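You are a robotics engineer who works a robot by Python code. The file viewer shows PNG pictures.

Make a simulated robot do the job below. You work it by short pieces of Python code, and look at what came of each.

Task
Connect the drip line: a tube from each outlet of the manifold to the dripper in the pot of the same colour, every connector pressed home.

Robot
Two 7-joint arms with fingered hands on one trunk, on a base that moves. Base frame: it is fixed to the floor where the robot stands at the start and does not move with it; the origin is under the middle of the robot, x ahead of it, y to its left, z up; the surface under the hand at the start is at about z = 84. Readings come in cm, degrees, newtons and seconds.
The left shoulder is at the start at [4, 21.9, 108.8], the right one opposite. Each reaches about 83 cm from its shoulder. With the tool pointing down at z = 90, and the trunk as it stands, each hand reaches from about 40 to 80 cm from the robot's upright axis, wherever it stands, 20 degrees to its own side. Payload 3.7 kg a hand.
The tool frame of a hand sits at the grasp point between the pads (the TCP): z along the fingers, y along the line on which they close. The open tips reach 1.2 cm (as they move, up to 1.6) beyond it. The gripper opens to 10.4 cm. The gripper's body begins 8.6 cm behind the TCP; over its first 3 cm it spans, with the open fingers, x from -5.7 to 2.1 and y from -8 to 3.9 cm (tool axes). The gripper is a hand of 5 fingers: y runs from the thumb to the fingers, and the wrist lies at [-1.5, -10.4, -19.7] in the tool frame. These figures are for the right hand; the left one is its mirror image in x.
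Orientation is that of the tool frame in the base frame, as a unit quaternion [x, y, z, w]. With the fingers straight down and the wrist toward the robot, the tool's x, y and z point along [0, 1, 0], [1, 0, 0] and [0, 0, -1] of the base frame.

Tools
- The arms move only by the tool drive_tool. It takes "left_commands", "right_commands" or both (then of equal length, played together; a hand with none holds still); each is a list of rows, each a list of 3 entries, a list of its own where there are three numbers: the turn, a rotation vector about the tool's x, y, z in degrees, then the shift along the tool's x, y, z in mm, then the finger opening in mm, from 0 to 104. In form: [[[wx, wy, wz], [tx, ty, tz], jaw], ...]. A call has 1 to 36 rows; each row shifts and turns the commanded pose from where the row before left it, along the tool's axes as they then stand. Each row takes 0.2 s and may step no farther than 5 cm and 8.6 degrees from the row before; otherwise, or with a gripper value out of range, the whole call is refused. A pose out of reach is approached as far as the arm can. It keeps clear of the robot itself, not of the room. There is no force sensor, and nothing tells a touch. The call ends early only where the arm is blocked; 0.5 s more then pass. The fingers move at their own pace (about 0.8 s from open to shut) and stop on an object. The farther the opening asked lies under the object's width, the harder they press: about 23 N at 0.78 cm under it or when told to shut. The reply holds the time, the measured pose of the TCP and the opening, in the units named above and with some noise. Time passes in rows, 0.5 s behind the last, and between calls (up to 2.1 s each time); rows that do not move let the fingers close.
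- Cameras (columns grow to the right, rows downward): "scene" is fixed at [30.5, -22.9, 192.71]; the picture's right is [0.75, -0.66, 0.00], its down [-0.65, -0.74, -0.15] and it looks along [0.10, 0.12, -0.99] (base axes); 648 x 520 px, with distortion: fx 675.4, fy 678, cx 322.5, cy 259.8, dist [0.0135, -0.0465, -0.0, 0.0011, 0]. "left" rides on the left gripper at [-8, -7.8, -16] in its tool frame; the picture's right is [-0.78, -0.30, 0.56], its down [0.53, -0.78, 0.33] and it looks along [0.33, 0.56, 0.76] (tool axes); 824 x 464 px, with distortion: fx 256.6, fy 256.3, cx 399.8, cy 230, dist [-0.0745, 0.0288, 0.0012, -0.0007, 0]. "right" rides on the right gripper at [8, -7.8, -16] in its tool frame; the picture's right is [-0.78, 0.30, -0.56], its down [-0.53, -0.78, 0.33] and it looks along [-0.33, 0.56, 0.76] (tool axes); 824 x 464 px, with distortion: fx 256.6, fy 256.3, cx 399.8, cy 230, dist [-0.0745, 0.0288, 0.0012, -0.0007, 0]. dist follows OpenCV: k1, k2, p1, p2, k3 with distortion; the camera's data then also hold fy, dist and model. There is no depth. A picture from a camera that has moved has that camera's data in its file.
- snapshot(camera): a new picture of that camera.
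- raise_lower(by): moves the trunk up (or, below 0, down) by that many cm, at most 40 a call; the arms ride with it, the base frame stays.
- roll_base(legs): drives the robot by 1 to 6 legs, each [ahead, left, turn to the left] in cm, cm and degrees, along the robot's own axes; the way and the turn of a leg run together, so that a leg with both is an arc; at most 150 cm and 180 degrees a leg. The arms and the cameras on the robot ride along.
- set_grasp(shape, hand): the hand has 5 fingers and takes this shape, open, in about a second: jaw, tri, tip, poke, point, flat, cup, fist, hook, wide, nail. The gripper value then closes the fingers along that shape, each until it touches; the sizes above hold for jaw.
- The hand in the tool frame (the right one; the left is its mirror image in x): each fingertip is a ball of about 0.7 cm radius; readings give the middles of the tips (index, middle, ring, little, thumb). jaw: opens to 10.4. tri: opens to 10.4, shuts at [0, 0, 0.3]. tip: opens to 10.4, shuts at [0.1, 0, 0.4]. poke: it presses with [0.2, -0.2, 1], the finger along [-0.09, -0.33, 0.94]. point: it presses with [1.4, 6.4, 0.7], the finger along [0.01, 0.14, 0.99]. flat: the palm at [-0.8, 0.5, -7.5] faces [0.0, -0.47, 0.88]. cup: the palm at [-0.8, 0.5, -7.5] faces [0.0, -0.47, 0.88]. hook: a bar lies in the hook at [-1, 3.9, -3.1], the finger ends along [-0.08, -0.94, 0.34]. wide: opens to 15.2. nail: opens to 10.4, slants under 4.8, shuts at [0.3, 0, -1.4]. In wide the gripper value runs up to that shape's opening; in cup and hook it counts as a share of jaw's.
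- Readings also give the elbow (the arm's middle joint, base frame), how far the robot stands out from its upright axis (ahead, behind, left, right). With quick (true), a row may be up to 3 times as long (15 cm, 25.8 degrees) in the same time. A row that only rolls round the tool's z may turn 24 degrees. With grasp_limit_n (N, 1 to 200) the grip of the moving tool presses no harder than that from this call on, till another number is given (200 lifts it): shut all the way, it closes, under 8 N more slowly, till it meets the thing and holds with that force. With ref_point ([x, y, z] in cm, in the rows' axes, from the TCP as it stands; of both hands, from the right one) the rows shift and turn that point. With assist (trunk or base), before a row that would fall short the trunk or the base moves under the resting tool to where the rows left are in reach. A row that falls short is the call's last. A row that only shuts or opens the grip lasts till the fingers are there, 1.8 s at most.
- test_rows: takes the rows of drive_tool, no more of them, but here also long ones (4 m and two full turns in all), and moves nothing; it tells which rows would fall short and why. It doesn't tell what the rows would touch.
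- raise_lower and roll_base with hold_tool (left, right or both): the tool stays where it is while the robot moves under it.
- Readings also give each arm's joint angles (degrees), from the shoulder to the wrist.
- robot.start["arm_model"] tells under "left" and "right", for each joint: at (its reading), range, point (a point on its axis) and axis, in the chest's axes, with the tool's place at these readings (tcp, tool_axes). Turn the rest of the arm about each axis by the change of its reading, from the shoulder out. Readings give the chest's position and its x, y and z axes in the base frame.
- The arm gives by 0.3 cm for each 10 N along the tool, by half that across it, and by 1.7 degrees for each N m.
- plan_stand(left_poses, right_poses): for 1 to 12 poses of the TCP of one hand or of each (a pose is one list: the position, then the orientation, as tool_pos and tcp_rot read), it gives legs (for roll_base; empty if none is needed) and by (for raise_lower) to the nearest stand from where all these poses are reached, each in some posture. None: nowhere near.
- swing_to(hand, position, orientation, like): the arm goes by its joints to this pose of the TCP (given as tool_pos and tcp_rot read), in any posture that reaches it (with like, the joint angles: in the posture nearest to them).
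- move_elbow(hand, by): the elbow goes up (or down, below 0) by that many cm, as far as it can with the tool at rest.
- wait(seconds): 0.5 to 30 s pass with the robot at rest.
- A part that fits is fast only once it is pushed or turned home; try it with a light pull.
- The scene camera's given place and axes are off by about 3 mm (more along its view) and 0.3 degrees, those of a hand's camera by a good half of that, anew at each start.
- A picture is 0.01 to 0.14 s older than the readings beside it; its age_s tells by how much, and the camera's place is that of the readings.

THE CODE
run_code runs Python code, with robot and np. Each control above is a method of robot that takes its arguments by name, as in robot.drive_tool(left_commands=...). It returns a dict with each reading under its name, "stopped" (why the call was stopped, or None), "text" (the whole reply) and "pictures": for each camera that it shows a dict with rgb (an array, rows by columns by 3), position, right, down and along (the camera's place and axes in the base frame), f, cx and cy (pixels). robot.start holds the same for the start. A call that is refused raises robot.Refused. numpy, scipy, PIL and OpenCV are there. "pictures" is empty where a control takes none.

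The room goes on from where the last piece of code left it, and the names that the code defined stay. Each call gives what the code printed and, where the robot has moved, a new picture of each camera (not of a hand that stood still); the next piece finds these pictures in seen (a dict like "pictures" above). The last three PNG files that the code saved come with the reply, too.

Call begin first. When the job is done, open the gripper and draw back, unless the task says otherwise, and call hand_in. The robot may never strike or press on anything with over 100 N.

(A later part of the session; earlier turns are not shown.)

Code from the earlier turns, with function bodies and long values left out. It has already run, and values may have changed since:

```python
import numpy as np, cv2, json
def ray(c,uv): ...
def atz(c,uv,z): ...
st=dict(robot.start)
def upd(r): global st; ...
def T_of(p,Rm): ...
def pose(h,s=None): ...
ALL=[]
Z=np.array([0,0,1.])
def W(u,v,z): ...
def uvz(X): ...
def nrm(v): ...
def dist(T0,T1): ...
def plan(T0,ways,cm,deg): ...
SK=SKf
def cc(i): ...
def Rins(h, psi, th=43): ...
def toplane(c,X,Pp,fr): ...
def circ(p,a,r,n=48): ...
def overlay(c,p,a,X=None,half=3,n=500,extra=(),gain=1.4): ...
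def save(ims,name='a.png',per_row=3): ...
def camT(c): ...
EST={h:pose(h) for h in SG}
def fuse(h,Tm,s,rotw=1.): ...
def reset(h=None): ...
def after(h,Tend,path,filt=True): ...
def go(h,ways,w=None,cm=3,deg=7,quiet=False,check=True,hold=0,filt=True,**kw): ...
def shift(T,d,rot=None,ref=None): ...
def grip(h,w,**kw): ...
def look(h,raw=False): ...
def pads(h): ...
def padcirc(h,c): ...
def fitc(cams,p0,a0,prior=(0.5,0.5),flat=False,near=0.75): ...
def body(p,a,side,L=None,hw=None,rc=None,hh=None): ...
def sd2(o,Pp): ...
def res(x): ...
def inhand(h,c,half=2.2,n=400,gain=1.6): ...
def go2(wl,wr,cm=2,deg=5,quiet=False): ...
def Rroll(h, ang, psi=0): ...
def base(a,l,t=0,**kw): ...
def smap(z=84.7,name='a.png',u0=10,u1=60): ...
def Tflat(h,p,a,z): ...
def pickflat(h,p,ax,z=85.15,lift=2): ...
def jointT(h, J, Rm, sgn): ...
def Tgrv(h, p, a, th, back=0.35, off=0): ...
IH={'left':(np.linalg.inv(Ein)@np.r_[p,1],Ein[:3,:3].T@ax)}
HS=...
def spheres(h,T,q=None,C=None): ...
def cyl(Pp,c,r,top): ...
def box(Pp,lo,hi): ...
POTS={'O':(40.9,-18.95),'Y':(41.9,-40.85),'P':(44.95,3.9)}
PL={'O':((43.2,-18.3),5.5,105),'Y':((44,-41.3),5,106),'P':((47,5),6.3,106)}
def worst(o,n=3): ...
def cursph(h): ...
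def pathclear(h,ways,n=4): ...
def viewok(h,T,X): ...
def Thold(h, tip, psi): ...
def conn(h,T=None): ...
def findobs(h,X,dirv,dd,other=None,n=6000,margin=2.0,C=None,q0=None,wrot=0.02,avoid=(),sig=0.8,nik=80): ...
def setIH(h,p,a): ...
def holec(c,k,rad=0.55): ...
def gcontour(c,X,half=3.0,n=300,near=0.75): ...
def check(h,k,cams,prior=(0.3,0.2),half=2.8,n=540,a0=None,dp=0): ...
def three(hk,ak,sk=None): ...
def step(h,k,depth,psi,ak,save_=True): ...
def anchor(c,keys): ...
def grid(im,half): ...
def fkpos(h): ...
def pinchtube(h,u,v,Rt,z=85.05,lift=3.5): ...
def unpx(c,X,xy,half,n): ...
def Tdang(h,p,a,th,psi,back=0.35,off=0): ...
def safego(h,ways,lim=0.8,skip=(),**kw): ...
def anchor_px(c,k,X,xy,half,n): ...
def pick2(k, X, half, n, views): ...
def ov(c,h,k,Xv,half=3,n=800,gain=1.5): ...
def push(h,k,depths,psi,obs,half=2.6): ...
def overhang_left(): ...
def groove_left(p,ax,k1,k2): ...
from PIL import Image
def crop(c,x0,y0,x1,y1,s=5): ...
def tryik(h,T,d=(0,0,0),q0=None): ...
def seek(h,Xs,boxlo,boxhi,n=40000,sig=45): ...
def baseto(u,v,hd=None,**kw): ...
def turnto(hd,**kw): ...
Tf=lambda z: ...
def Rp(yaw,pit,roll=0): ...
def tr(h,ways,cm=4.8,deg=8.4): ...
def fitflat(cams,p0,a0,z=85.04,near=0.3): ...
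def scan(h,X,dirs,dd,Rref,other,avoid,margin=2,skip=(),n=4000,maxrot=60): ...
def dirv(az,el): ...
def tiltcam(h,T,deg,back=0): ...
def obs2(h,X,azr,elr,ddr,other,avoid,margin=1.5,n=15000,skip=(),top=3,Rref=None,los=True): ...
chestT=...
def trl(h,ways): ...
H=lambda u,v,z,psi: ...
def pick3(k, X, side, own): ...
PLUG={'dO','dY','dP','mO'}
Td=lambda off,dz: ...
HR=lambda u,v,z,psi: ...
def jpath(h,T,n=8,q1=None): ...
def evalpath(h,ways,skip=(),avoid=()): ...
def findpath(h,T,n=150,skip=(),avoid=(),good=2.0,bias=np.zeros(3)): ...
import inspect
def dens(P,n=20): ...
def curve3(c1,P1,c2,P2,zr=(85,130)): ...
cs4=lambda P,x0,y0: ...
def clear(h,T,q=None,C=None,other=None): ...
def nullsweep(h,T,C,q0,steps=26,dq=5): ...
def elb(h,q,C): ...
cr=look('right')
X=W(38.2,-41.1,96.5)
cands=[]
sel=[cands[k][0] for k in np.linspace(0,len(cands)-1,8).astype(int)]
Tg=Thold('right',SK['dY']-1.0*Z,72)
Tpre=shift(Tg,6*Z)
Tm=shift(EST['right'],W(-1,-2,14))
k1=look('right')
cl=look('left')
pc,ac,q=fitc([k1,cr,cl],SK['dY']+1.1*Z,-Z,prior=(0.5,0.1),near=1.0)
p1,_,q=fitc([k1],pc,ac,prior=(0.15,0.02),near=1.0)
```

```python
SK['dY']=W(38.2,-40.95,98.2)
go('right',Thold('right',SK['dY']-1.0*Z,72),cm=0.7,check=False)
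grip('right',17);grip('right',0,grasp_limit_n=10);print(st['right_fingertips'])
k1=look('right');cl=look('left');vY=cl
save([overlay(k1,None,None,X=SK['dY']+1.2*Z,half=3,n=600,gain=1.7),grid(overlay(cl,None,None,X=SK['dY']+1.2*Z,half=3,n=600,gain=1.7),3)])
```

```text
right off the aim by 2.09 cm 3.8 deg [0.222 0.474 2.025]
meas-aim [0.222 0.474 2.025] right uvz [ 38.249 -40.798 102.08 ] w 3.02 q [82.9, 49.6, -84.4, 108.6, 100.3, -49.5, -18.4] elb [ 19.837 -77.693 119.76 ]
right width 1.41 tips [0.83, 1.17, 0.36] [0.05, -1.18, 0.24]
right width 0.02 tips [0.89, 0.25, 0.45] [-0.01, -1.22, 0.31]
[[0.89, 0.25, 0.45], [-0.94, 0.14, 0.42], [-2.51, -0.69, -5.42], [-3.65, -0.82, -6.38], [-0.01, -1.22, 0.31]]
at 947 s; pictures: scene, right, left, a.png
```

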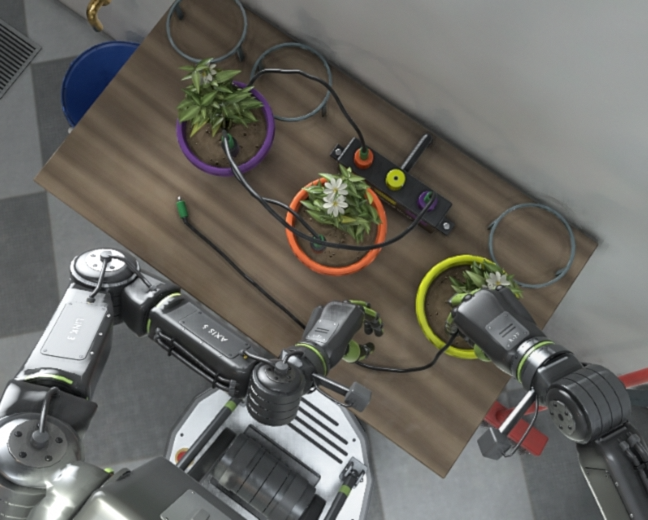

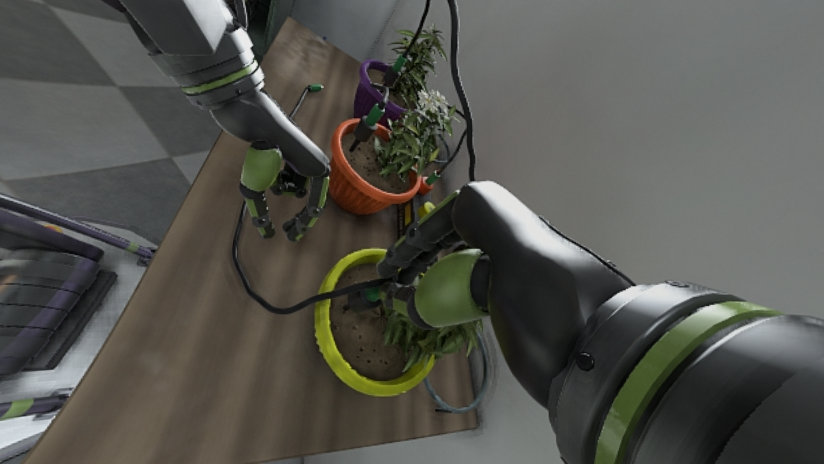

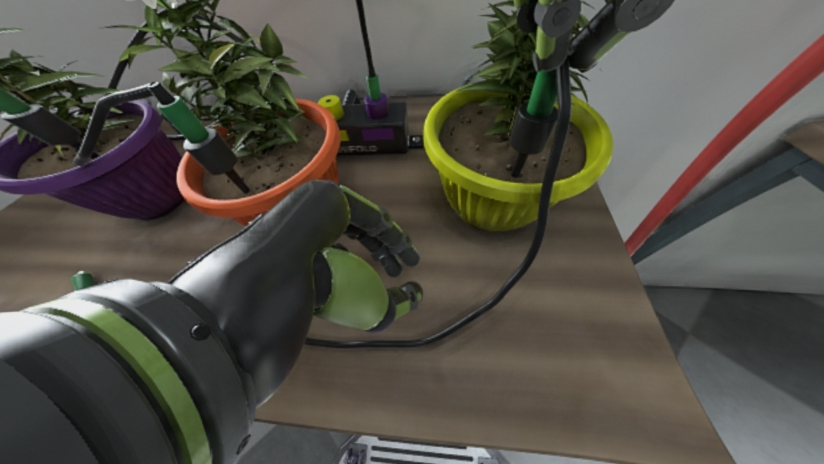

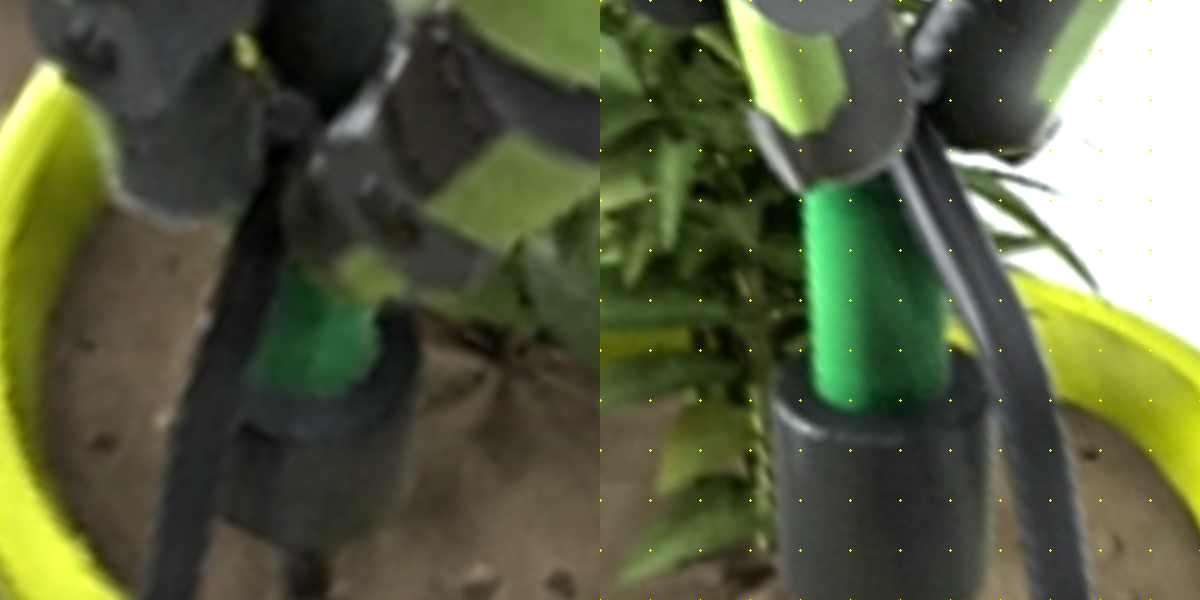

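```python
print(uvz(EST['right'][:3,3]),uvz(pose('right')[:3,3]))
Tp=pose('right');Pp,r=spheres('right',Tp)
for p_,r_,s in zip(Pp,r,HS): print(s[:3],p_.round(1),r_, round(np.hypot(p_[0]-PL['Y'][0][0],p_[1]-PL['Y'][0][1]),1))
print(PL)
grip('right',26,grasp_limit_n=200)
go('right',shift(Thold('right',SK['dY']-1.0*Z,72),7*Z),cm=1.2,check=False)
k1=look('right');cl=look('left')
save([overlay(k1,None,None,X=SK['dY']+1.2*Z,half=8,n=600,gain=1.7),grid(overlay(cl,None,None,X=SK['dY']+1.2*Z,half=3,n=600,gain=1.7),3)])
```

```text
[ 38.224 -40.772 102.094] [ 38.279 -40.846 102.22 ]
[0.9 1.5 0.4] [ 37.9 -39.1 102. ] 0.8 6.5
[-0.9  1.5  0.4] [ 39.6 -39.6 102. ] 0.8 4.7
[ 0.  -1.5  0.3] [ 37.8 -42.2 101.7] 0.8 6.2
[ 0.9  3.2 -2. ] [ 38.4 -37.8 104.6] 1.0 6.6
[-0.9  3.2 -2. ] [ 40.1 -38.3 104.6] 1.0 4.9
[ 0.  -2.8 -2.5] [ 37.4 -43.8 104.3] 1.1 7.0
[ 0.5 -3.3 -5.5] [ 36.8 -44.5 107.3] 1.9 7.9
[ 0.8  3.  -6.5] [ 38.4 -38.6 109.1] 1.6 6.3
[-2.   3.  -6.5] [ 41.  -39.4 109. ] 1.6 3.5
[-4.2  2.  -7. ] [ 42.8 -41.1 109.3] 1.6 1.2
[-2.8  0.5 -4.3] [ 41.1 -41.8 106.5] 1.2 3.0
[-4.   0.  -5.2] [ 42.1 -42.7 107.3] 1.2 2.4
[ 0.  0. -9.] [ 38.2 -42.  111.1] 2.3 5.8
[-3.5 -0.5 -9.5] [ 41.4 -43.6 111.5] 2.3 3.5
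[  0.   -3.5 -10.5] [ 37.1 -45.5 112.2] 2.4 8.0
[ -3.3  -3.5 -11.5] [ 40.3 -46.6 113.1] 2.4 6.5
[ -1.5  -5.8 -13.6] [ 37.9 -48.5 114.9] 4.0 9.5
[ -1.5  -8.  -16.5] [ 37.2 -51.  117.5] 3.8 11.8
[ -1.5 -10.4 -19.7] [ 36.4 -53.7 120.4] 5.8 14.5
[  8.4  -8.5 -17. ] [ 27.6 -48.6 118.3] 2.8 18.0
[  4.   -8.  -16.5] [ 31.9 -49.3 117.7] 1.5 14.5
{'O': ((43.2, -18.3), 5.5, 105), 'Y': ((44, -41.3), 5, 106), 'P': ((45.7, 4.8), 6.3, 106)}
right width 2.75 tips [0.87, 2.02, 0.37] [0.01, -2.1, 0.24]
right off the aim by 2.13 cm 3.7 deg [ 0.319 -0.486 -2.045]
meas-aim [ 0.319 -0.486 -2.045] right uvz [ 38.346 -41.758 105.01 ] w 2.76 q [85.4, 48.5, -81.2, 104.0, 109.0, -58.5, -18.7] elb [ 20.279 -77.357 120.68 ]
at 950 s; pictures: scene, right, left, a.png
```

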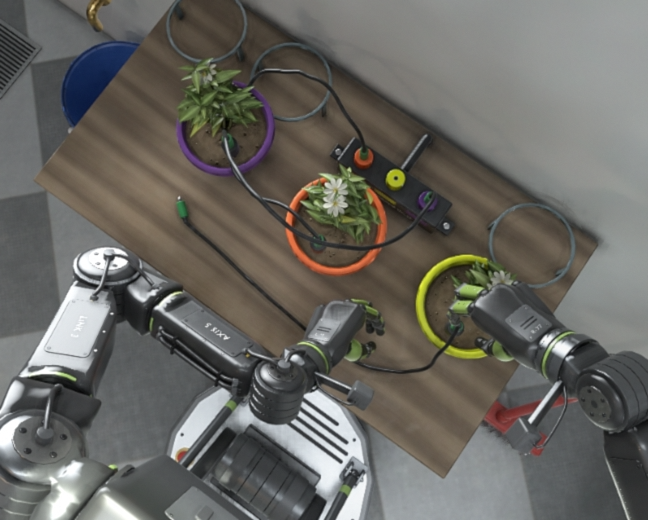

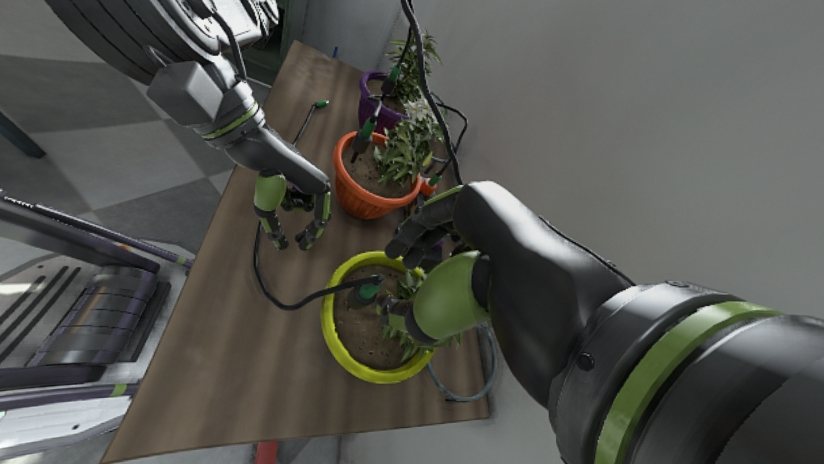

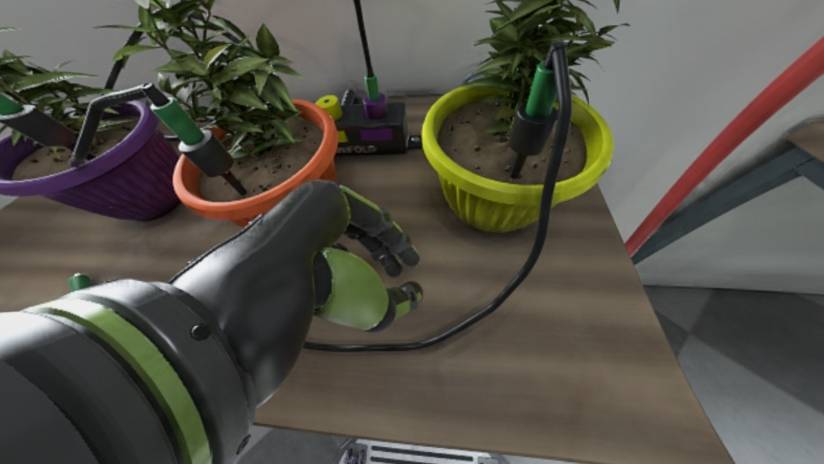

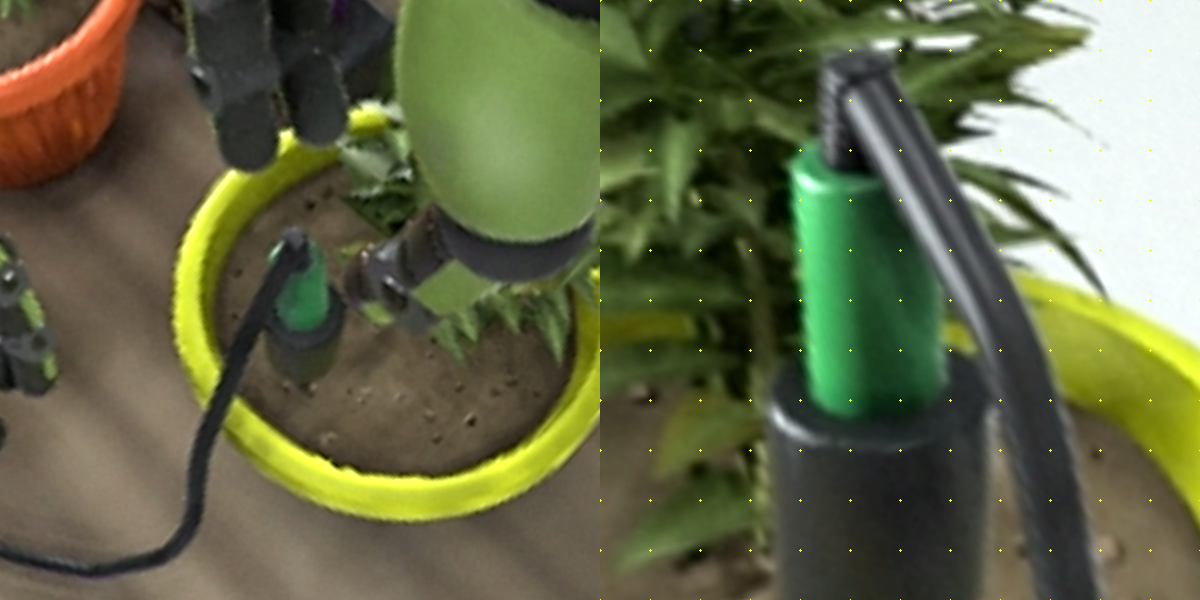

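```python
reset('right') if 'h' in inspect.signature(reset).parameters else reset()
cs=look('scene');print(uvz(atz(cs,(495,287),106)),uvz(atz(cs,(495,287),108)))
for th in (5,-3):
  IH['right']=(np.array([-0.12,0.3,0.6]),nrm(np.array([-np.sin(np.radians(th)),-0.10,0.99])))
  for psi in (20,35,45,55,72):
    R0=Rins('right',psi,th);aw=R0@IH['right'][1];T=Thold('right',SK['dY']-1.0*Z,psi);Pp,r=spheres('right',T);k=(Pp[:,2]-r)<108.5
    d=np.hypot(Pp[:,0]-44,Pp[:,1]+41.3)-r;j=np.where(k,d,99).argmin();print(th,psi,d[j].round(1),HS[j,:3],Pp[j].round(1),uvz(T[:3,2]).round(2))
Image.fromarray(np.hstack([overlay(cr,None,None,X=W(44,-41.3,102),half=9,n=700,gain=1.6,extra=[circ(W(44,-41.3,106),Z,2),circ(W(44,-41.3,98),Z,2)]),overlay(cl,None,None,X=W(44,-41.3,102),half=9,n=700,gain=1.6,extra=[circ(W(44,-41.3,106),Z,2),circ(W(44,-41.3,98),Z,2)])])).save('a.png')
```

```text
[ 44.364 -41.267 106.   ] [ 43.892 -40.99  108.   ]
5 20 1.7 [-2.   3.  -6.5] [ 40.9 -42.6 106.6] [ 0.06  0.12 -0.99]
5 35 1.2 [-2.   3.  -6.5] [ 41.3 -41.8 106.6] [ 0.03  0.13 -0.99]
5 45 1.0 [-2.   3.  -6.5] [ 41.4 -41.3 106.6] [ 0.01  0.13 -0.99]
5 55 0.5 [-4.2  2.  -7. ] [ 42.6 -42.9 106.8] [-0.01  0.13 -0.99]
5 72 -0.6 [-4.2  2.  -7. ] [ 43.  -41.5 106.8] [-0.05  0.12 -0.99]
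-3 20 1.9 [-2.   3.  -6.5] [ 40.6 -41.7 106.9] [ 0.11 -0.01 -0.99]
-3 35 1.7 [-2.   3.  -6.5] [ 40.7 -41.  106.9] [ 0.11  0.01 -0.99]
-3 45 1.4 [-4.2  2.  -7. ] [ 41.4 -42.9 107.4] [ 0.11  0.03 -0.99]
-3 55 0.9 [-4.2  2.  -7. ] [ 41.7 -42.3 107.4] [ 0.1   0.05 -0.99]
-3 72 0.4 [-4.2  2.  -7. ] [ 42.  -41.2 107.4] [ 0.08  0.08 -0.99]
at 950 s; pictures: a.png
```

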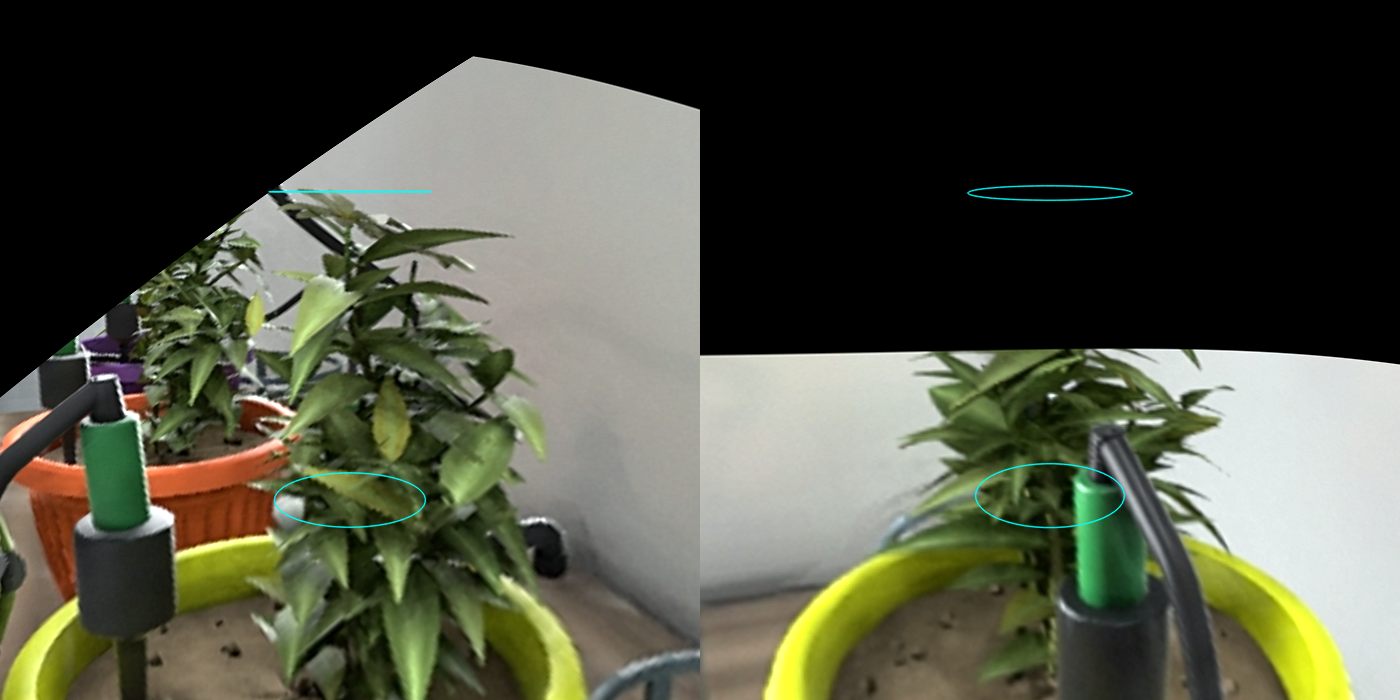

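```python
def creep(h,T,step=0.5,lim=0.35):
    T0=EST[h].copy();Ts=plan(T0,[T],step,3)
    for Tk in Ts:
        go(h,Tk,cm=step*1.05,deg=3.2,filt=False,quiet=True,check=False);d,a=dist(pose(h),Tk)
        if d>lim+0.15 or a>1.6:
            upd(robot.wait(seconds=0.5));d,a=dist(pose(h),Tk)
            if d>lim or a>1.3: print('held up',d,a,uvz(Tk[:3,3]));go(h,T0,cm=1,filt=False,quiet=True,check=False);return False
    return True
IH['right']=(np.array([-0.12,0.3,0.6]),nrm(np.array([-0.06,-0.12,0.99])))
SK['dY']=W(38.4,-40.75,98.2);PS=38
Tg=Thold('right',SK['dY']-1.0*Z,PS)
go('right',[shift(EST['right'],2.5*Z),shift(Tg,7*Z)],cm=1.5);k1=look('right')
go('right',shift(Tg,4.5*Z),cm=1.2);k2=look('right');cl=look('left')
pc,ac,q=fitc([k1,k2,cl],SK['dY']+1.2*Z,-Z,prior=(0.4,0.1),near=1.0);print(uvz(pc),uvz(ac),q)
p1,_,q=fitc([k2],pc,ac,prior=(0.15,0.02),near=1.0);print(uvz(p1),q)
save([overlay(k2,p1,ac,half=3.5,n=600,gain=1.7),overlay(cl,p1,ac,half=3.5,n=600,gain=1.7)])
```

```text
meas-aim [-0.114 -0.048 -0.016] right uvz [ 37.942 -40.96  107.03 ] w 2.76 q [95.0, 51.1, -88.9, 124.2, 69.7, -55.9, 44.1] elb [ 19.399 -78.06  123.92 ]
meas-aim [ 0.    -0.086  0.024] right uvz [ 38.057 -40.998 104.57 ] w 2.76 q [91.8, 51.3, -90.3, 124.8, 64.7, -54.3, 45.4] elb [ 19.029 -78.187 122.91 ]
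[ 38.627 -40.815  99.529] [-0.078 -0.056 -0.995] [0.055, 0.051, 0.032]
[ 38.591 -40.841  99.52 ] [0.039]
at 953 s; pictures: scene, right, a.png
```

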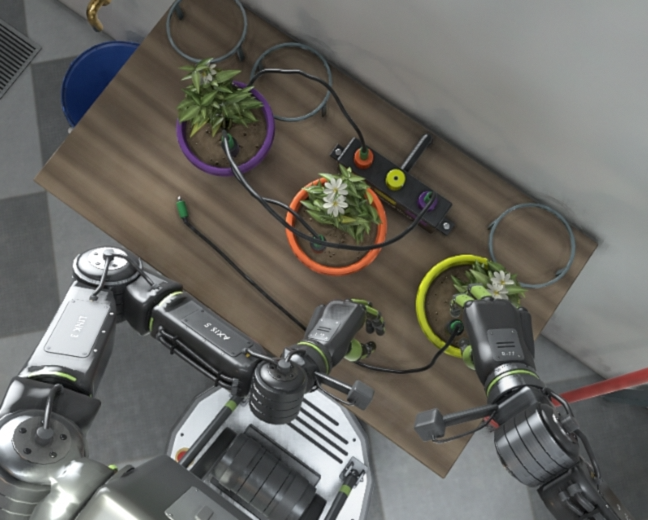

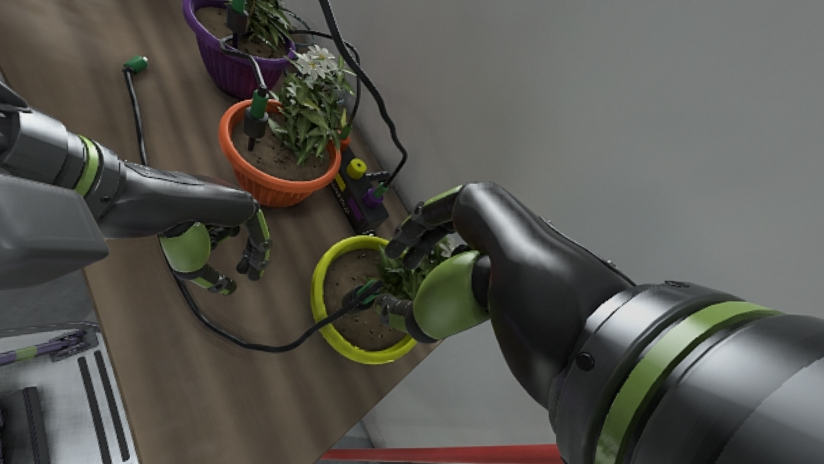

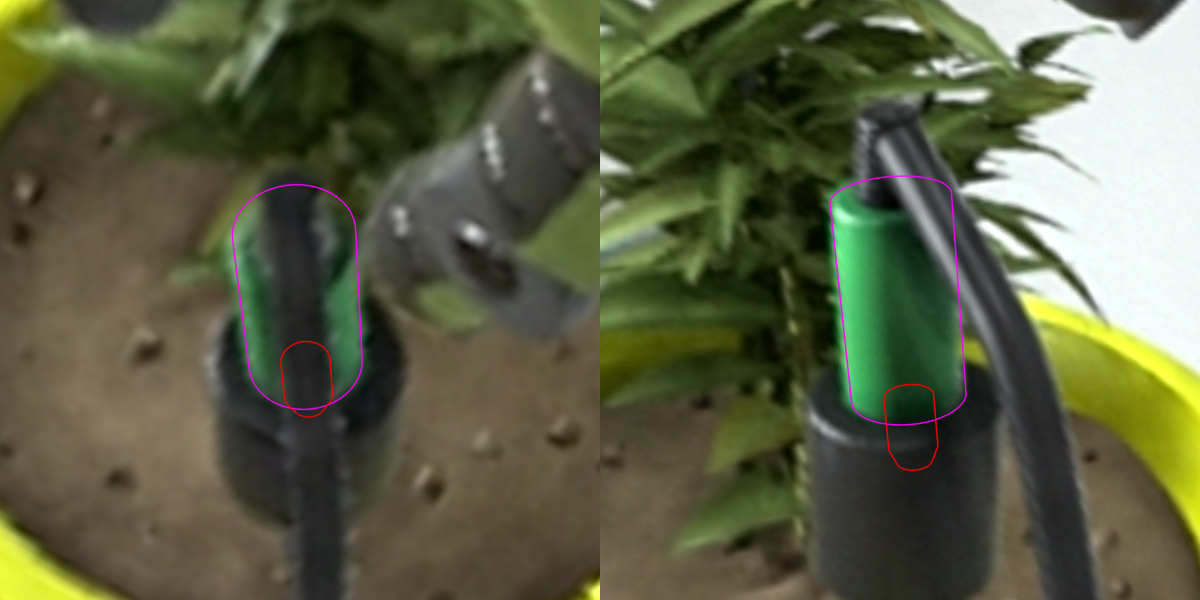

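```python
SK['dY']=W(38.5,-40.9,98.25);Tg=Thold('right',SK['dY']-1.0*Z,PS)
ok=creep('right',shift(Tg,-0.5*Tg[:3,0]),0.5)
if ok:
    go('right',Tg,cm=0.3,check=False)
    k1=look('right');cl=look('left');ims=[overlay(k1,None,None,X=SK['dY']+1.2*Z,half=3,n=450,gain=1.7),grid(overlay(cl,None,None,X=SK['dY']+1.2*Z,half=3,n=450,gain=1.7),3)]
    grip('right',17);grip('right',0,grasp_limit_n=10);print(st['right_fingertips'])
    k1=look('right');cl=look('left');vY=cl
    save(ims+[overlay(k1,None,None,X=SK['dY']+1.2*Z,half=3,n=450,gain=1.7),grid(overlay(cl,None,None,X=SK['dY']+1.2*Z,half=3,n=450,gain=1.7),3)],per_row=4)
```

```text
meas-aim [ 0.121  0.    -0.046] right uvz [ 38.278 -41.062 100.05 ] w 2.76 q [85.2, 51.3, -92.1, 124.2, 56.0, -50.8, 47.2] elb [ 19.135 -78.47  120.32 ]
right width 1.58 tips [0.97, 1.27, 0.25] [0.06, -0.95, 0.09]
right width 1.2 tips [0.76, 1.17, 0.36] [0.06, -1.07, 0.23]
[[0.76, 1.17, 0.36], [-0.93, 1.15, 0.26], [-2.58, -0.64, -6.33], [-3.82, -0.57, -7.02], [0.06, -1.07, 0.23]]
at 961 s; pictures: scene, right, a.png
```

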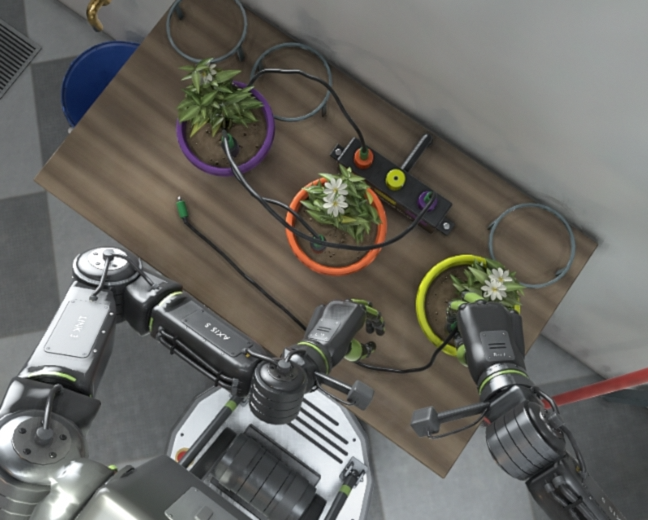

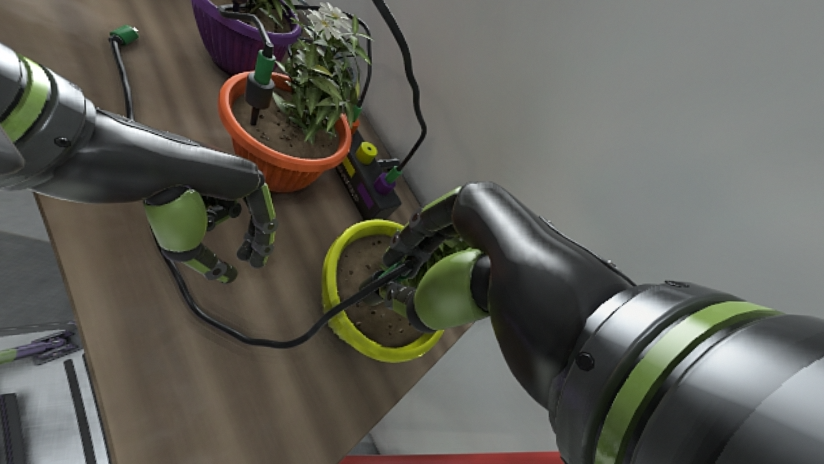

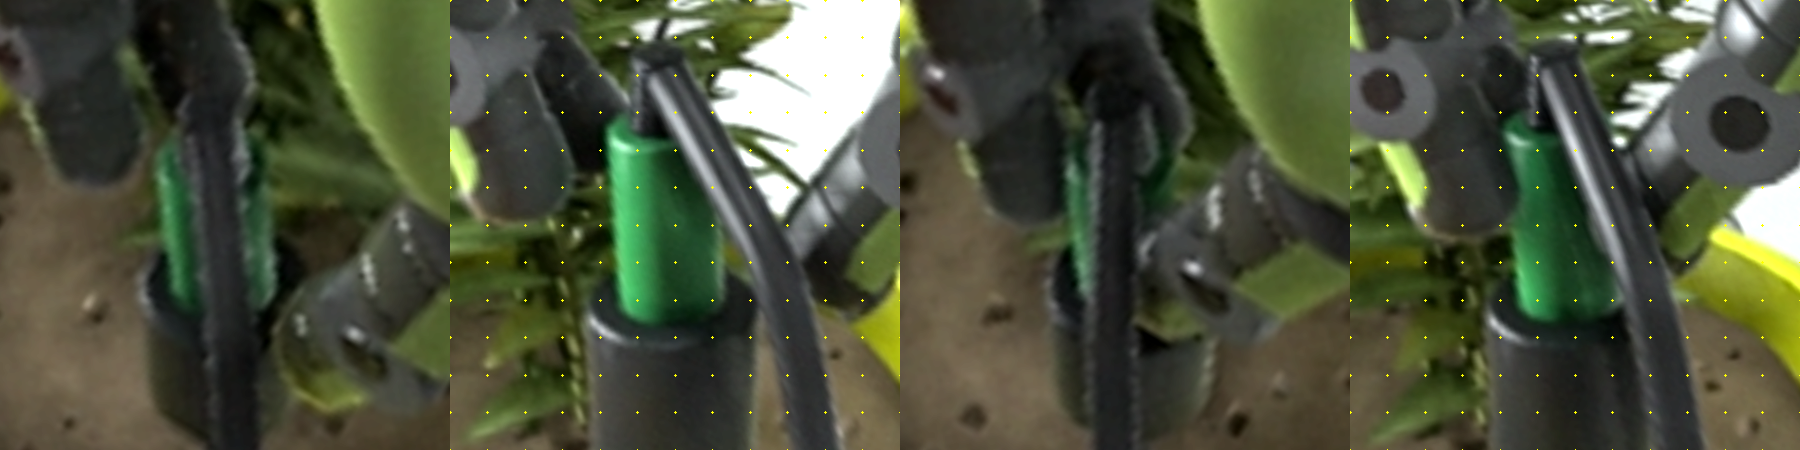

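```python
SK['dY']=W(38.42,-40.98,98.25)
grip('right',0,grasp_limit_n=17)
push('right','dY',[1.3,1.6,1.85,0.7,1.7,1.05],PS,vY)
```

```text
right width 1.0 tips [0.93, 1.09, 0.4] [0.11, -0.93, 0.19]
aim 1.30 give [-0.08  0.03  0.39] cam give 0.29 hand depth 0.96 fk [ 38.04 -41.13 100.29] [0.85, 1.05, 0.39] [-0.88, 1.09, 0.26] [0.16, -0.83, 0.23]
aim 1.60 give [ 0.09 -0.16  0.53] cam give 0.52 hand depth 1.07 fk [ 38.01 -41.26 100.18] [0.85, 1.05, 0.39] [-0.88, 1.09, 0.26] [0.16, -0.83, 0.23]
aim 1.85 give [ 0.11 -0.14  0.75] cam give 0.59 hand depth 1.18 fk [ 38.06 -41.34 100.12] [0.85, 1.05, 0.39] [-0.88, 1.09, 0.26] [0.16, -0.83, 0.23]
aim 0.70 give [ 0.28 -0.12 -0.22] cam give -0.06 hand depth 0.84 fk [ 38.16 -41.05 100.41] [0.85, 1.05, 0.39] [-0.88, 1.13, 0.37] [0.09, -0.91, 0.19]
aim 1.70 give [0.16 0.01 0.59] cam give 0.65 hand depth 1.08 fk [ 38.02 -41.15 100.16] [1.01, 1.08, 0.34] [-0.85, 0.93, 0.29] [0.1, -0.82, 0.28]
aim 1.05 give [ 0.07 -0.05  0.06] cam give 0.18 hand depth 0.93 fk [ 38.08 -41.12 100.16] [1.01, 1.08, 0.34] [-0.92, 1.0, 0.37] [0.1, -0.82, 0.28]
at 968 s; pictures: scene, right, a.png
```

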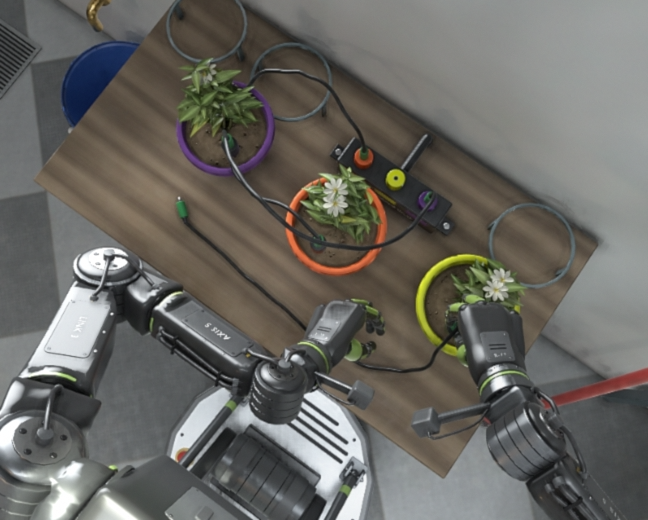

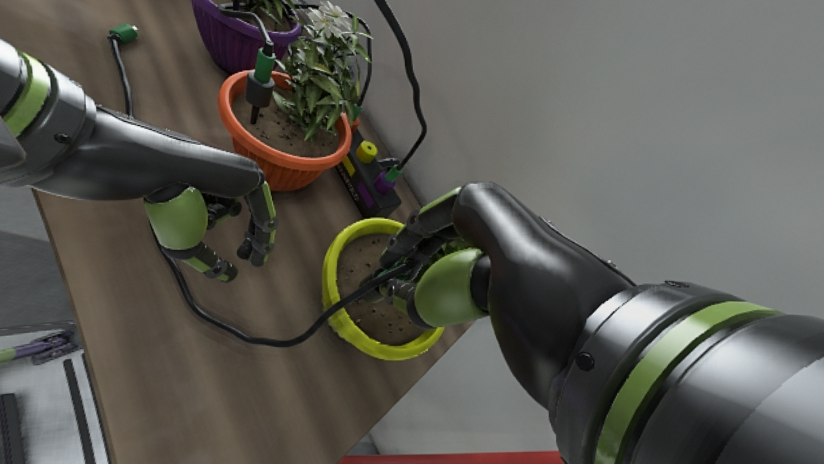

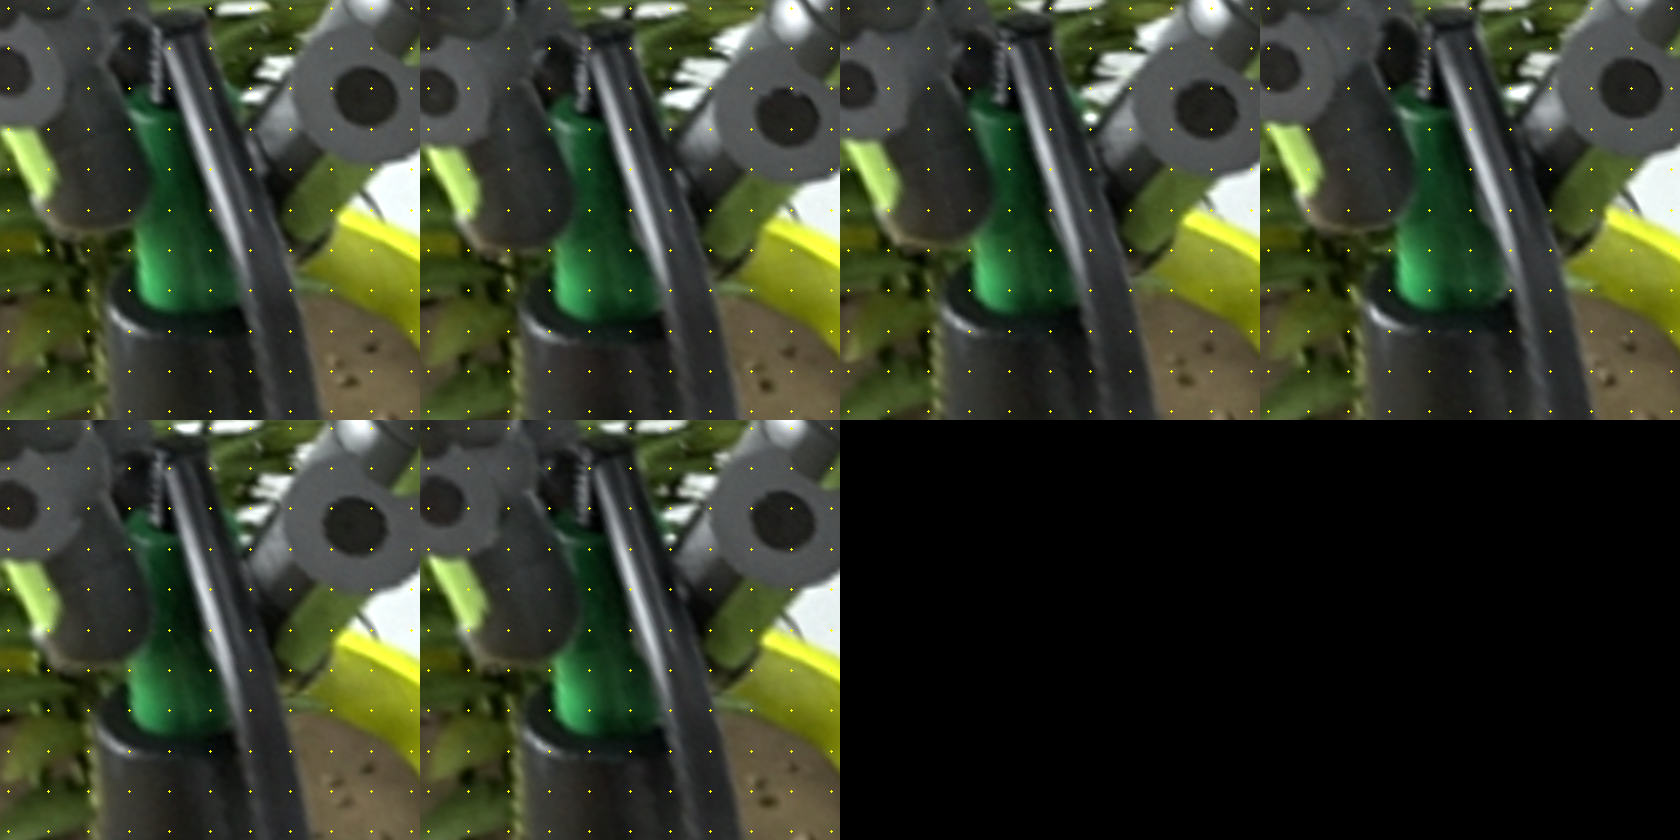

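```python
go('right',Thold('right',SK['dY']-0.92*Z,PS),cm=0.3,filt=False,quiet=True,check=False)
grip('right',27,grasp_limit_n=200)
Tg=EST['right'].copy()
go('right',[shift(Tg,-0.4*Tg[:3,0]+0.5*Z),shift(Tg,-0.5*Tg[:3,0]+8*Z)],cm=1.0)
cl=look('left');k1=look('right')
save([overlay(k1,None,None,X=SK['dY']+1.2*Z,half=3,n=500,gain=1.7),grid(overlay(cl,None,None,X=SK['dY']+1.2*Z,half=3,n=500,gain=1.7),3)],per_row=2)
POTS['Y']=(POTS['Y'][0]+0.3,POTS['Y'][1]+0.2)
# way out for the left hand
Tl=T_of(W(24,-2,104),Rroll('left',10,-10))
go('right',T_of(W(30,-48,116),Rroll('right',15,15)))
m,wl2=findpath('left',Tl,n=200,good=2.5,bias=W(-2,0,0));print(m,[uvz(T[:3,3]).round(0) for T in wl2])
```

```text
right width 2.61 tips [0.88, 2.12, 0.34] [0.0, -2.25, 0.36]
meas-aim [-0.029 -0.134 -0.046] right uvz [ 38.358 -41.668 108.1  ] w 2.61 q [96.4, 52.1, -88.1, 123.4, 72.4, -56.2, 41.6] elb [ 18.939 -78.813 124.46 ]
meas-aim [ 0.052  0.028 -0.05 ] right uvz [ 30.052 -47.972 115.95 ] w 2.61 q [108.8, 67.1, -79.5, 135.5, 90.9, -72.5, 63.3] elb [ 11.166 -83.384 127.05 ]
-9 [array([ 24.,  -2., 104.])]
at 974 s; pictures: scene, right, a.png
```

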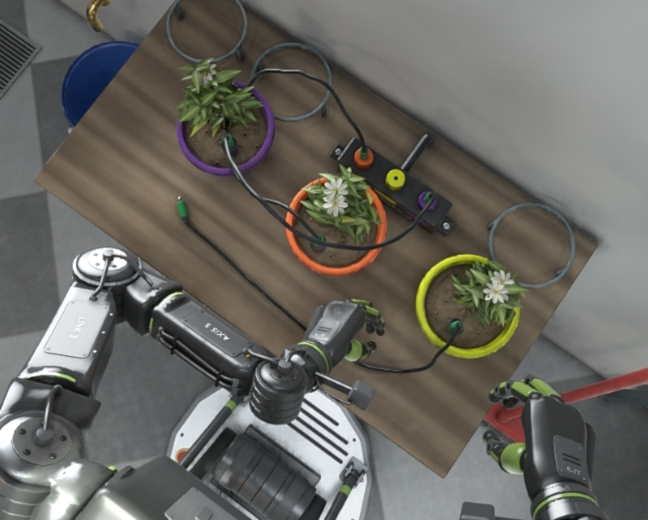

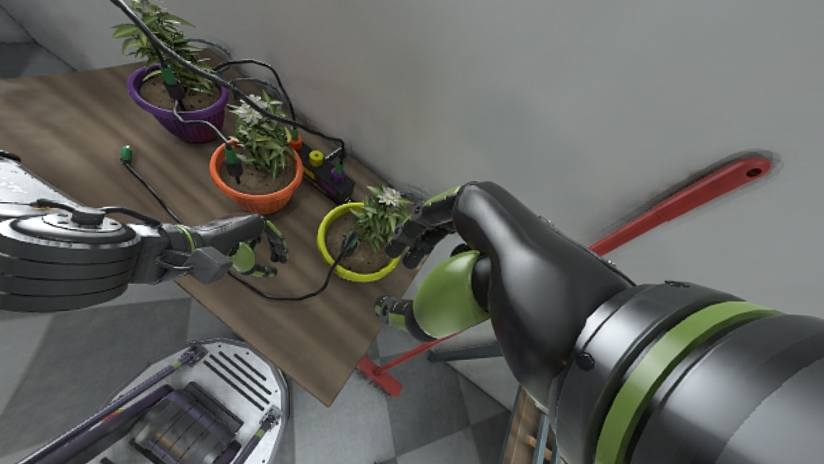

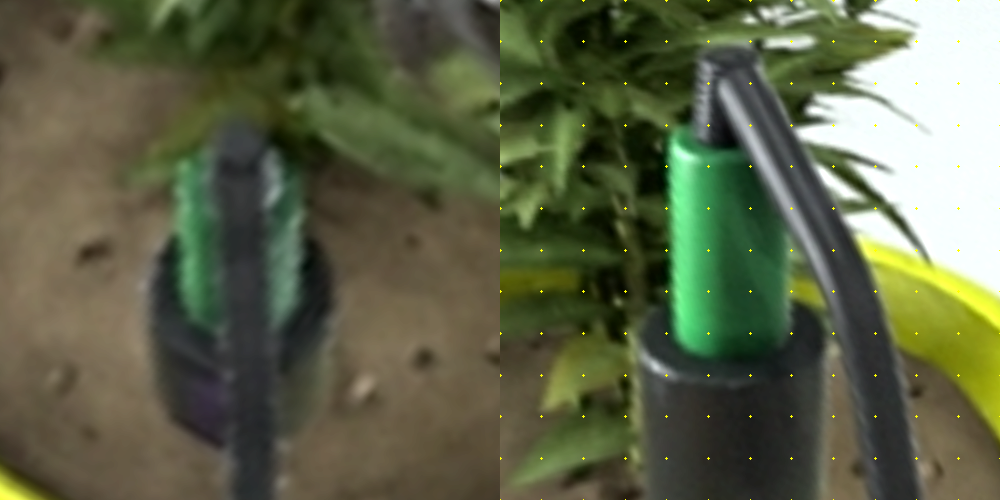

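```python
safego('left',shift(EST['left'],W(-1,1,4)),skip=('plO','plY','plP'))
baseto(-21,-27)
print(uvz(chestT()[:3,3]),st['robot x, y, heading'])
Tl=T_of(W(20,-2,104),Rroll('left',10,-10))
m,wl2=findpath('left',Tl,n=200,good=2.5,bias=W(0,0,0));print(m,[uvz(T[:3,3]).round(0) for T in wl2])
if m>2: go('left',wl2,w=24)
```

```text
True [('potO', 2.8), ('potY', 4.5), ('table', 5.1), ('dO', 6.1)] [  38.   27.  -70.  137.    6. -101.  110.]
meas-aim [-0.004  0.011  0.049] left uvz [ 30.177 -31.551  93.8  ] w 1.09 q [37.2, 27.7, -69.7, 136.8, 5.5, -100.4, 109.0] elb [15.81   2.153 99.41 ]
chest [-21.335 -26.949 122.17 ] [-14.2, -31.43, 13.7]
[-21.335 -26.949 122.17 ] [-14.2, -31.43, 13.7]
3.7408769856497344 [array([ 21., -10.,  97.]), array([ 20.,  -2., 104.])]
meas-aim [0.204 0.116 0.07 ] left uvz [ 20.204  -1.884 104.07 ] w 2.43 q [50.5, 70.2, -42.9, 135.3, 56.2, -83.0, 70.5] elb [ -7.527  24.301 115.71 ]
at 980 s; pictures: scene, right, left
```

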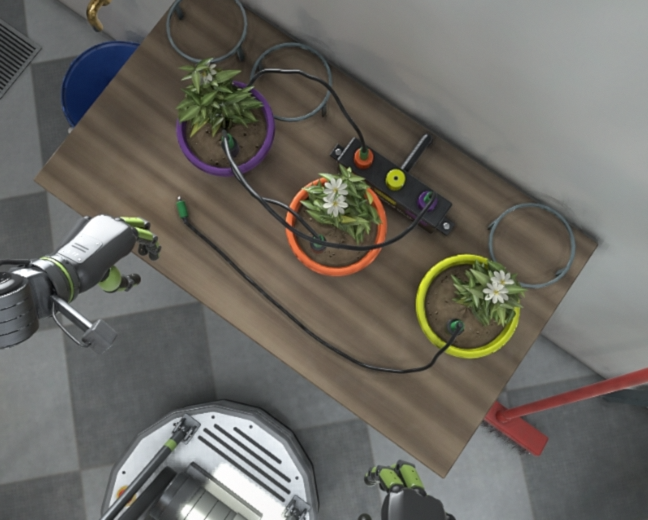

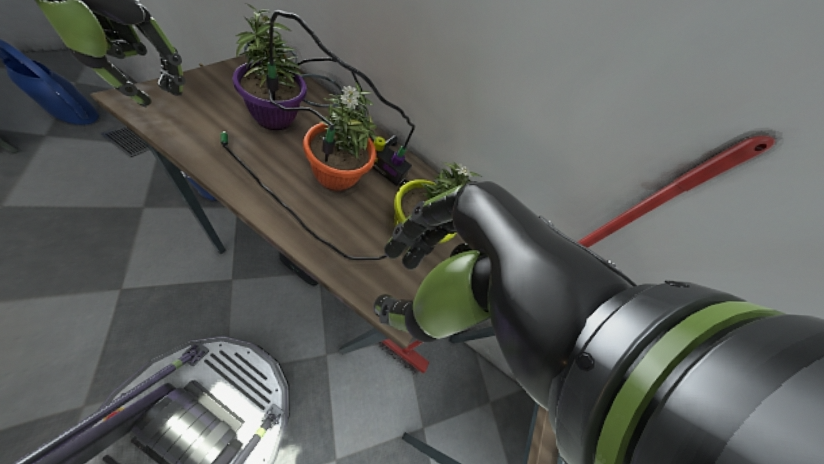

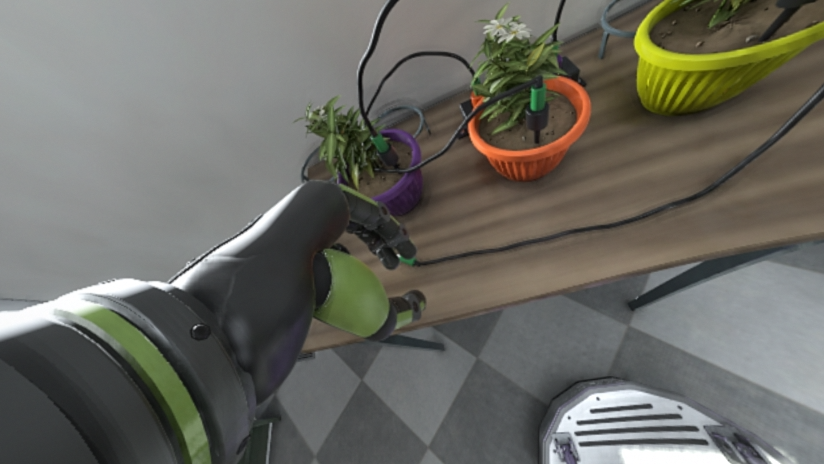

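```python
XP=SK['dP']+1.0*Z;C0=chestT()
OP=obs2('left',XP,(-25,15),(8,25),(15,22),cursph('right'),[],margin=3,n=7000,Rref=Rp(0,35),los=False)
for T in OP:
    m,wl2=findpath('left',T,n=60,good=3);print(m)
    if m>=2.5: break
go('left',wl2);p1c=look('left')
save([overlay(p1c,None,None,X=XP,half=3.5,n=600,gain=1.6),overlay(p1c,None,None,X=SK['dO']+Z,half=3.5,n=600,gain=1.6)])
```

```text
az 10 el 8 d 16 tcp [40.1 16.5 98.9] cam [ 25.6   3.5 101.5] z [ 0.83  0.21 -0.51] y [0.46 0.26 0.85] [674. 164.] [('plP', 5.0), ('potP', 5.9), ('table', 10.0)] [ 24.  57. -42.  93. -49. -45. 117.]
az -10 el 13 d 15 tcp [35.9 14.5 96.7] cam [ 26.5  -1.6 102.8] z [ 0.56  0.4  -0.73] y [0.62 0.38 0.69] [598. 113.] [('potP', 5.2), ('plP', 5.3), ('tO', 10.0)] [ 35.  58. -54. 105. -20. -73.  91.]
az 2 el 11 d 16 tcp [36.6 15.8 95.9] cam [ 25.1   1.5 102.5] z [ 0.67  0.26 -0.7 ] y [0.58 0.4  0.71] [643. 117.] [('potP', 5.8), ('plP', 6.1), ('table', 9.5)] [ 28.  61. -49. 102. -26. -59. 104.]
842 cands
4.042712927017469
meas-aim [-0.025 -0.084 -0.024] left uvz [40.026 16.388 98.92 ] w 2.43 q [24.5, 57.6, -41.7, 93.2, -48.7, -45.5, 117.2] elb [ -8.742  21.19  106.18 ]
at 983 s; pictures: scene, left, a.png
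```

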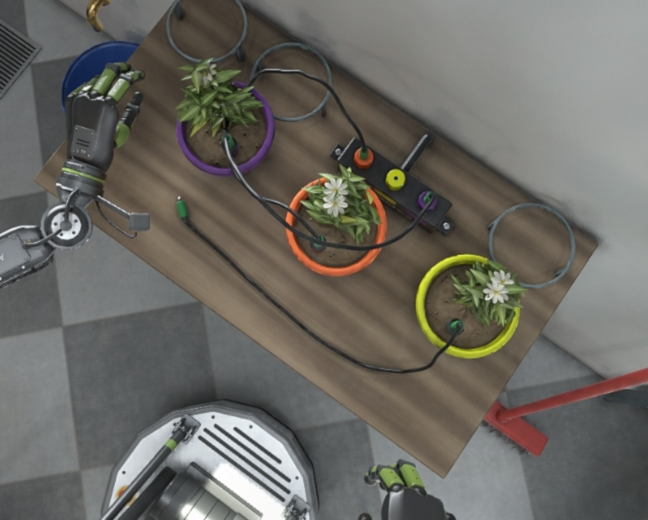

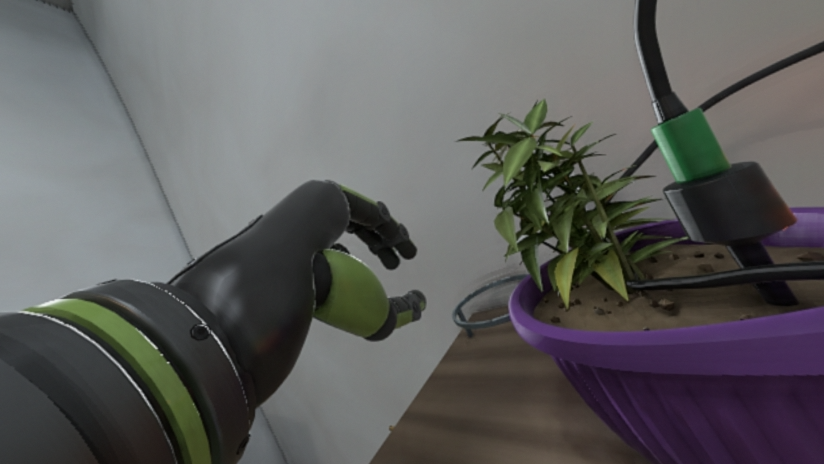

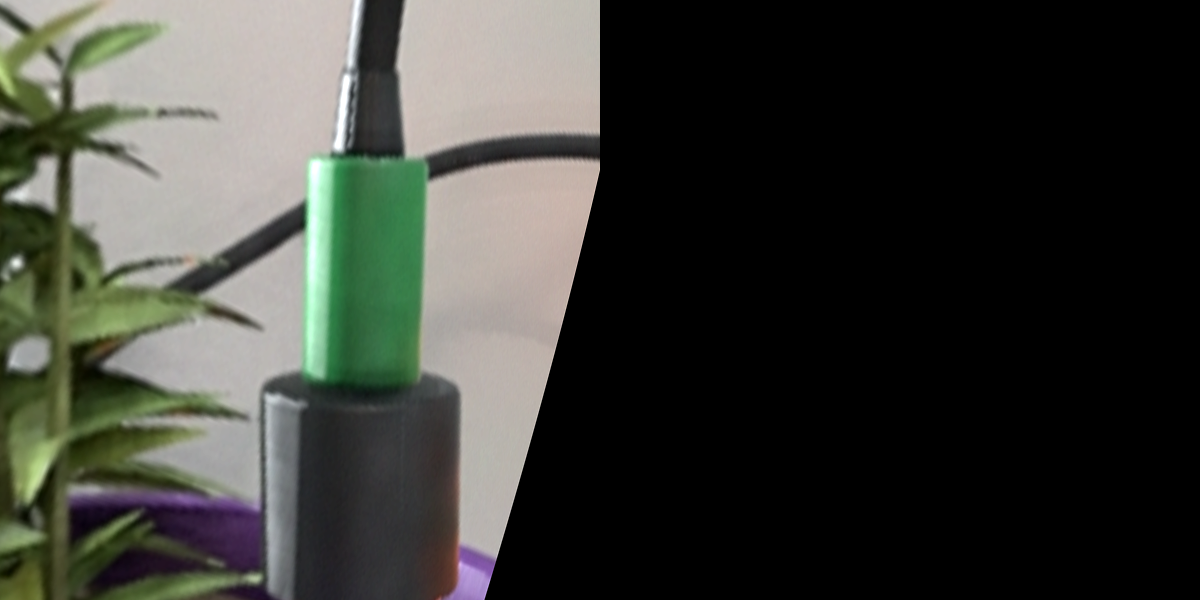

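```python
def seatview(c,X,half=2.4,n=600,gain=2.0):
    im=overlay(c,None,None,X=X,half=half,n=n,gain=gain);d=X-c['position'];print('el %.1f d %.1f'%(np.degrees(np.arcsin(-d[2]/np.linalg.norm(d))),np.linalg.norm(d)));return im
XPc=unpx(p1c,XP,(362,300),3.5,600);o,d=ray(p1c,XPc);XPc=o+d*np.linalg.norm(XP-o);print(uvz(XPc))
save([seatview(p1c,XPc),seatview(cr,W(38.2,-41,99.05)),seatview(cl,SK['dO']+Z)],per_row=3)
```

```text
[40.863  0.234 99.346]
el 7.8 d 15.8
el 19.0 d 21.5
el 22.6 d 21.9
at 983 s; pictures: a.png
```

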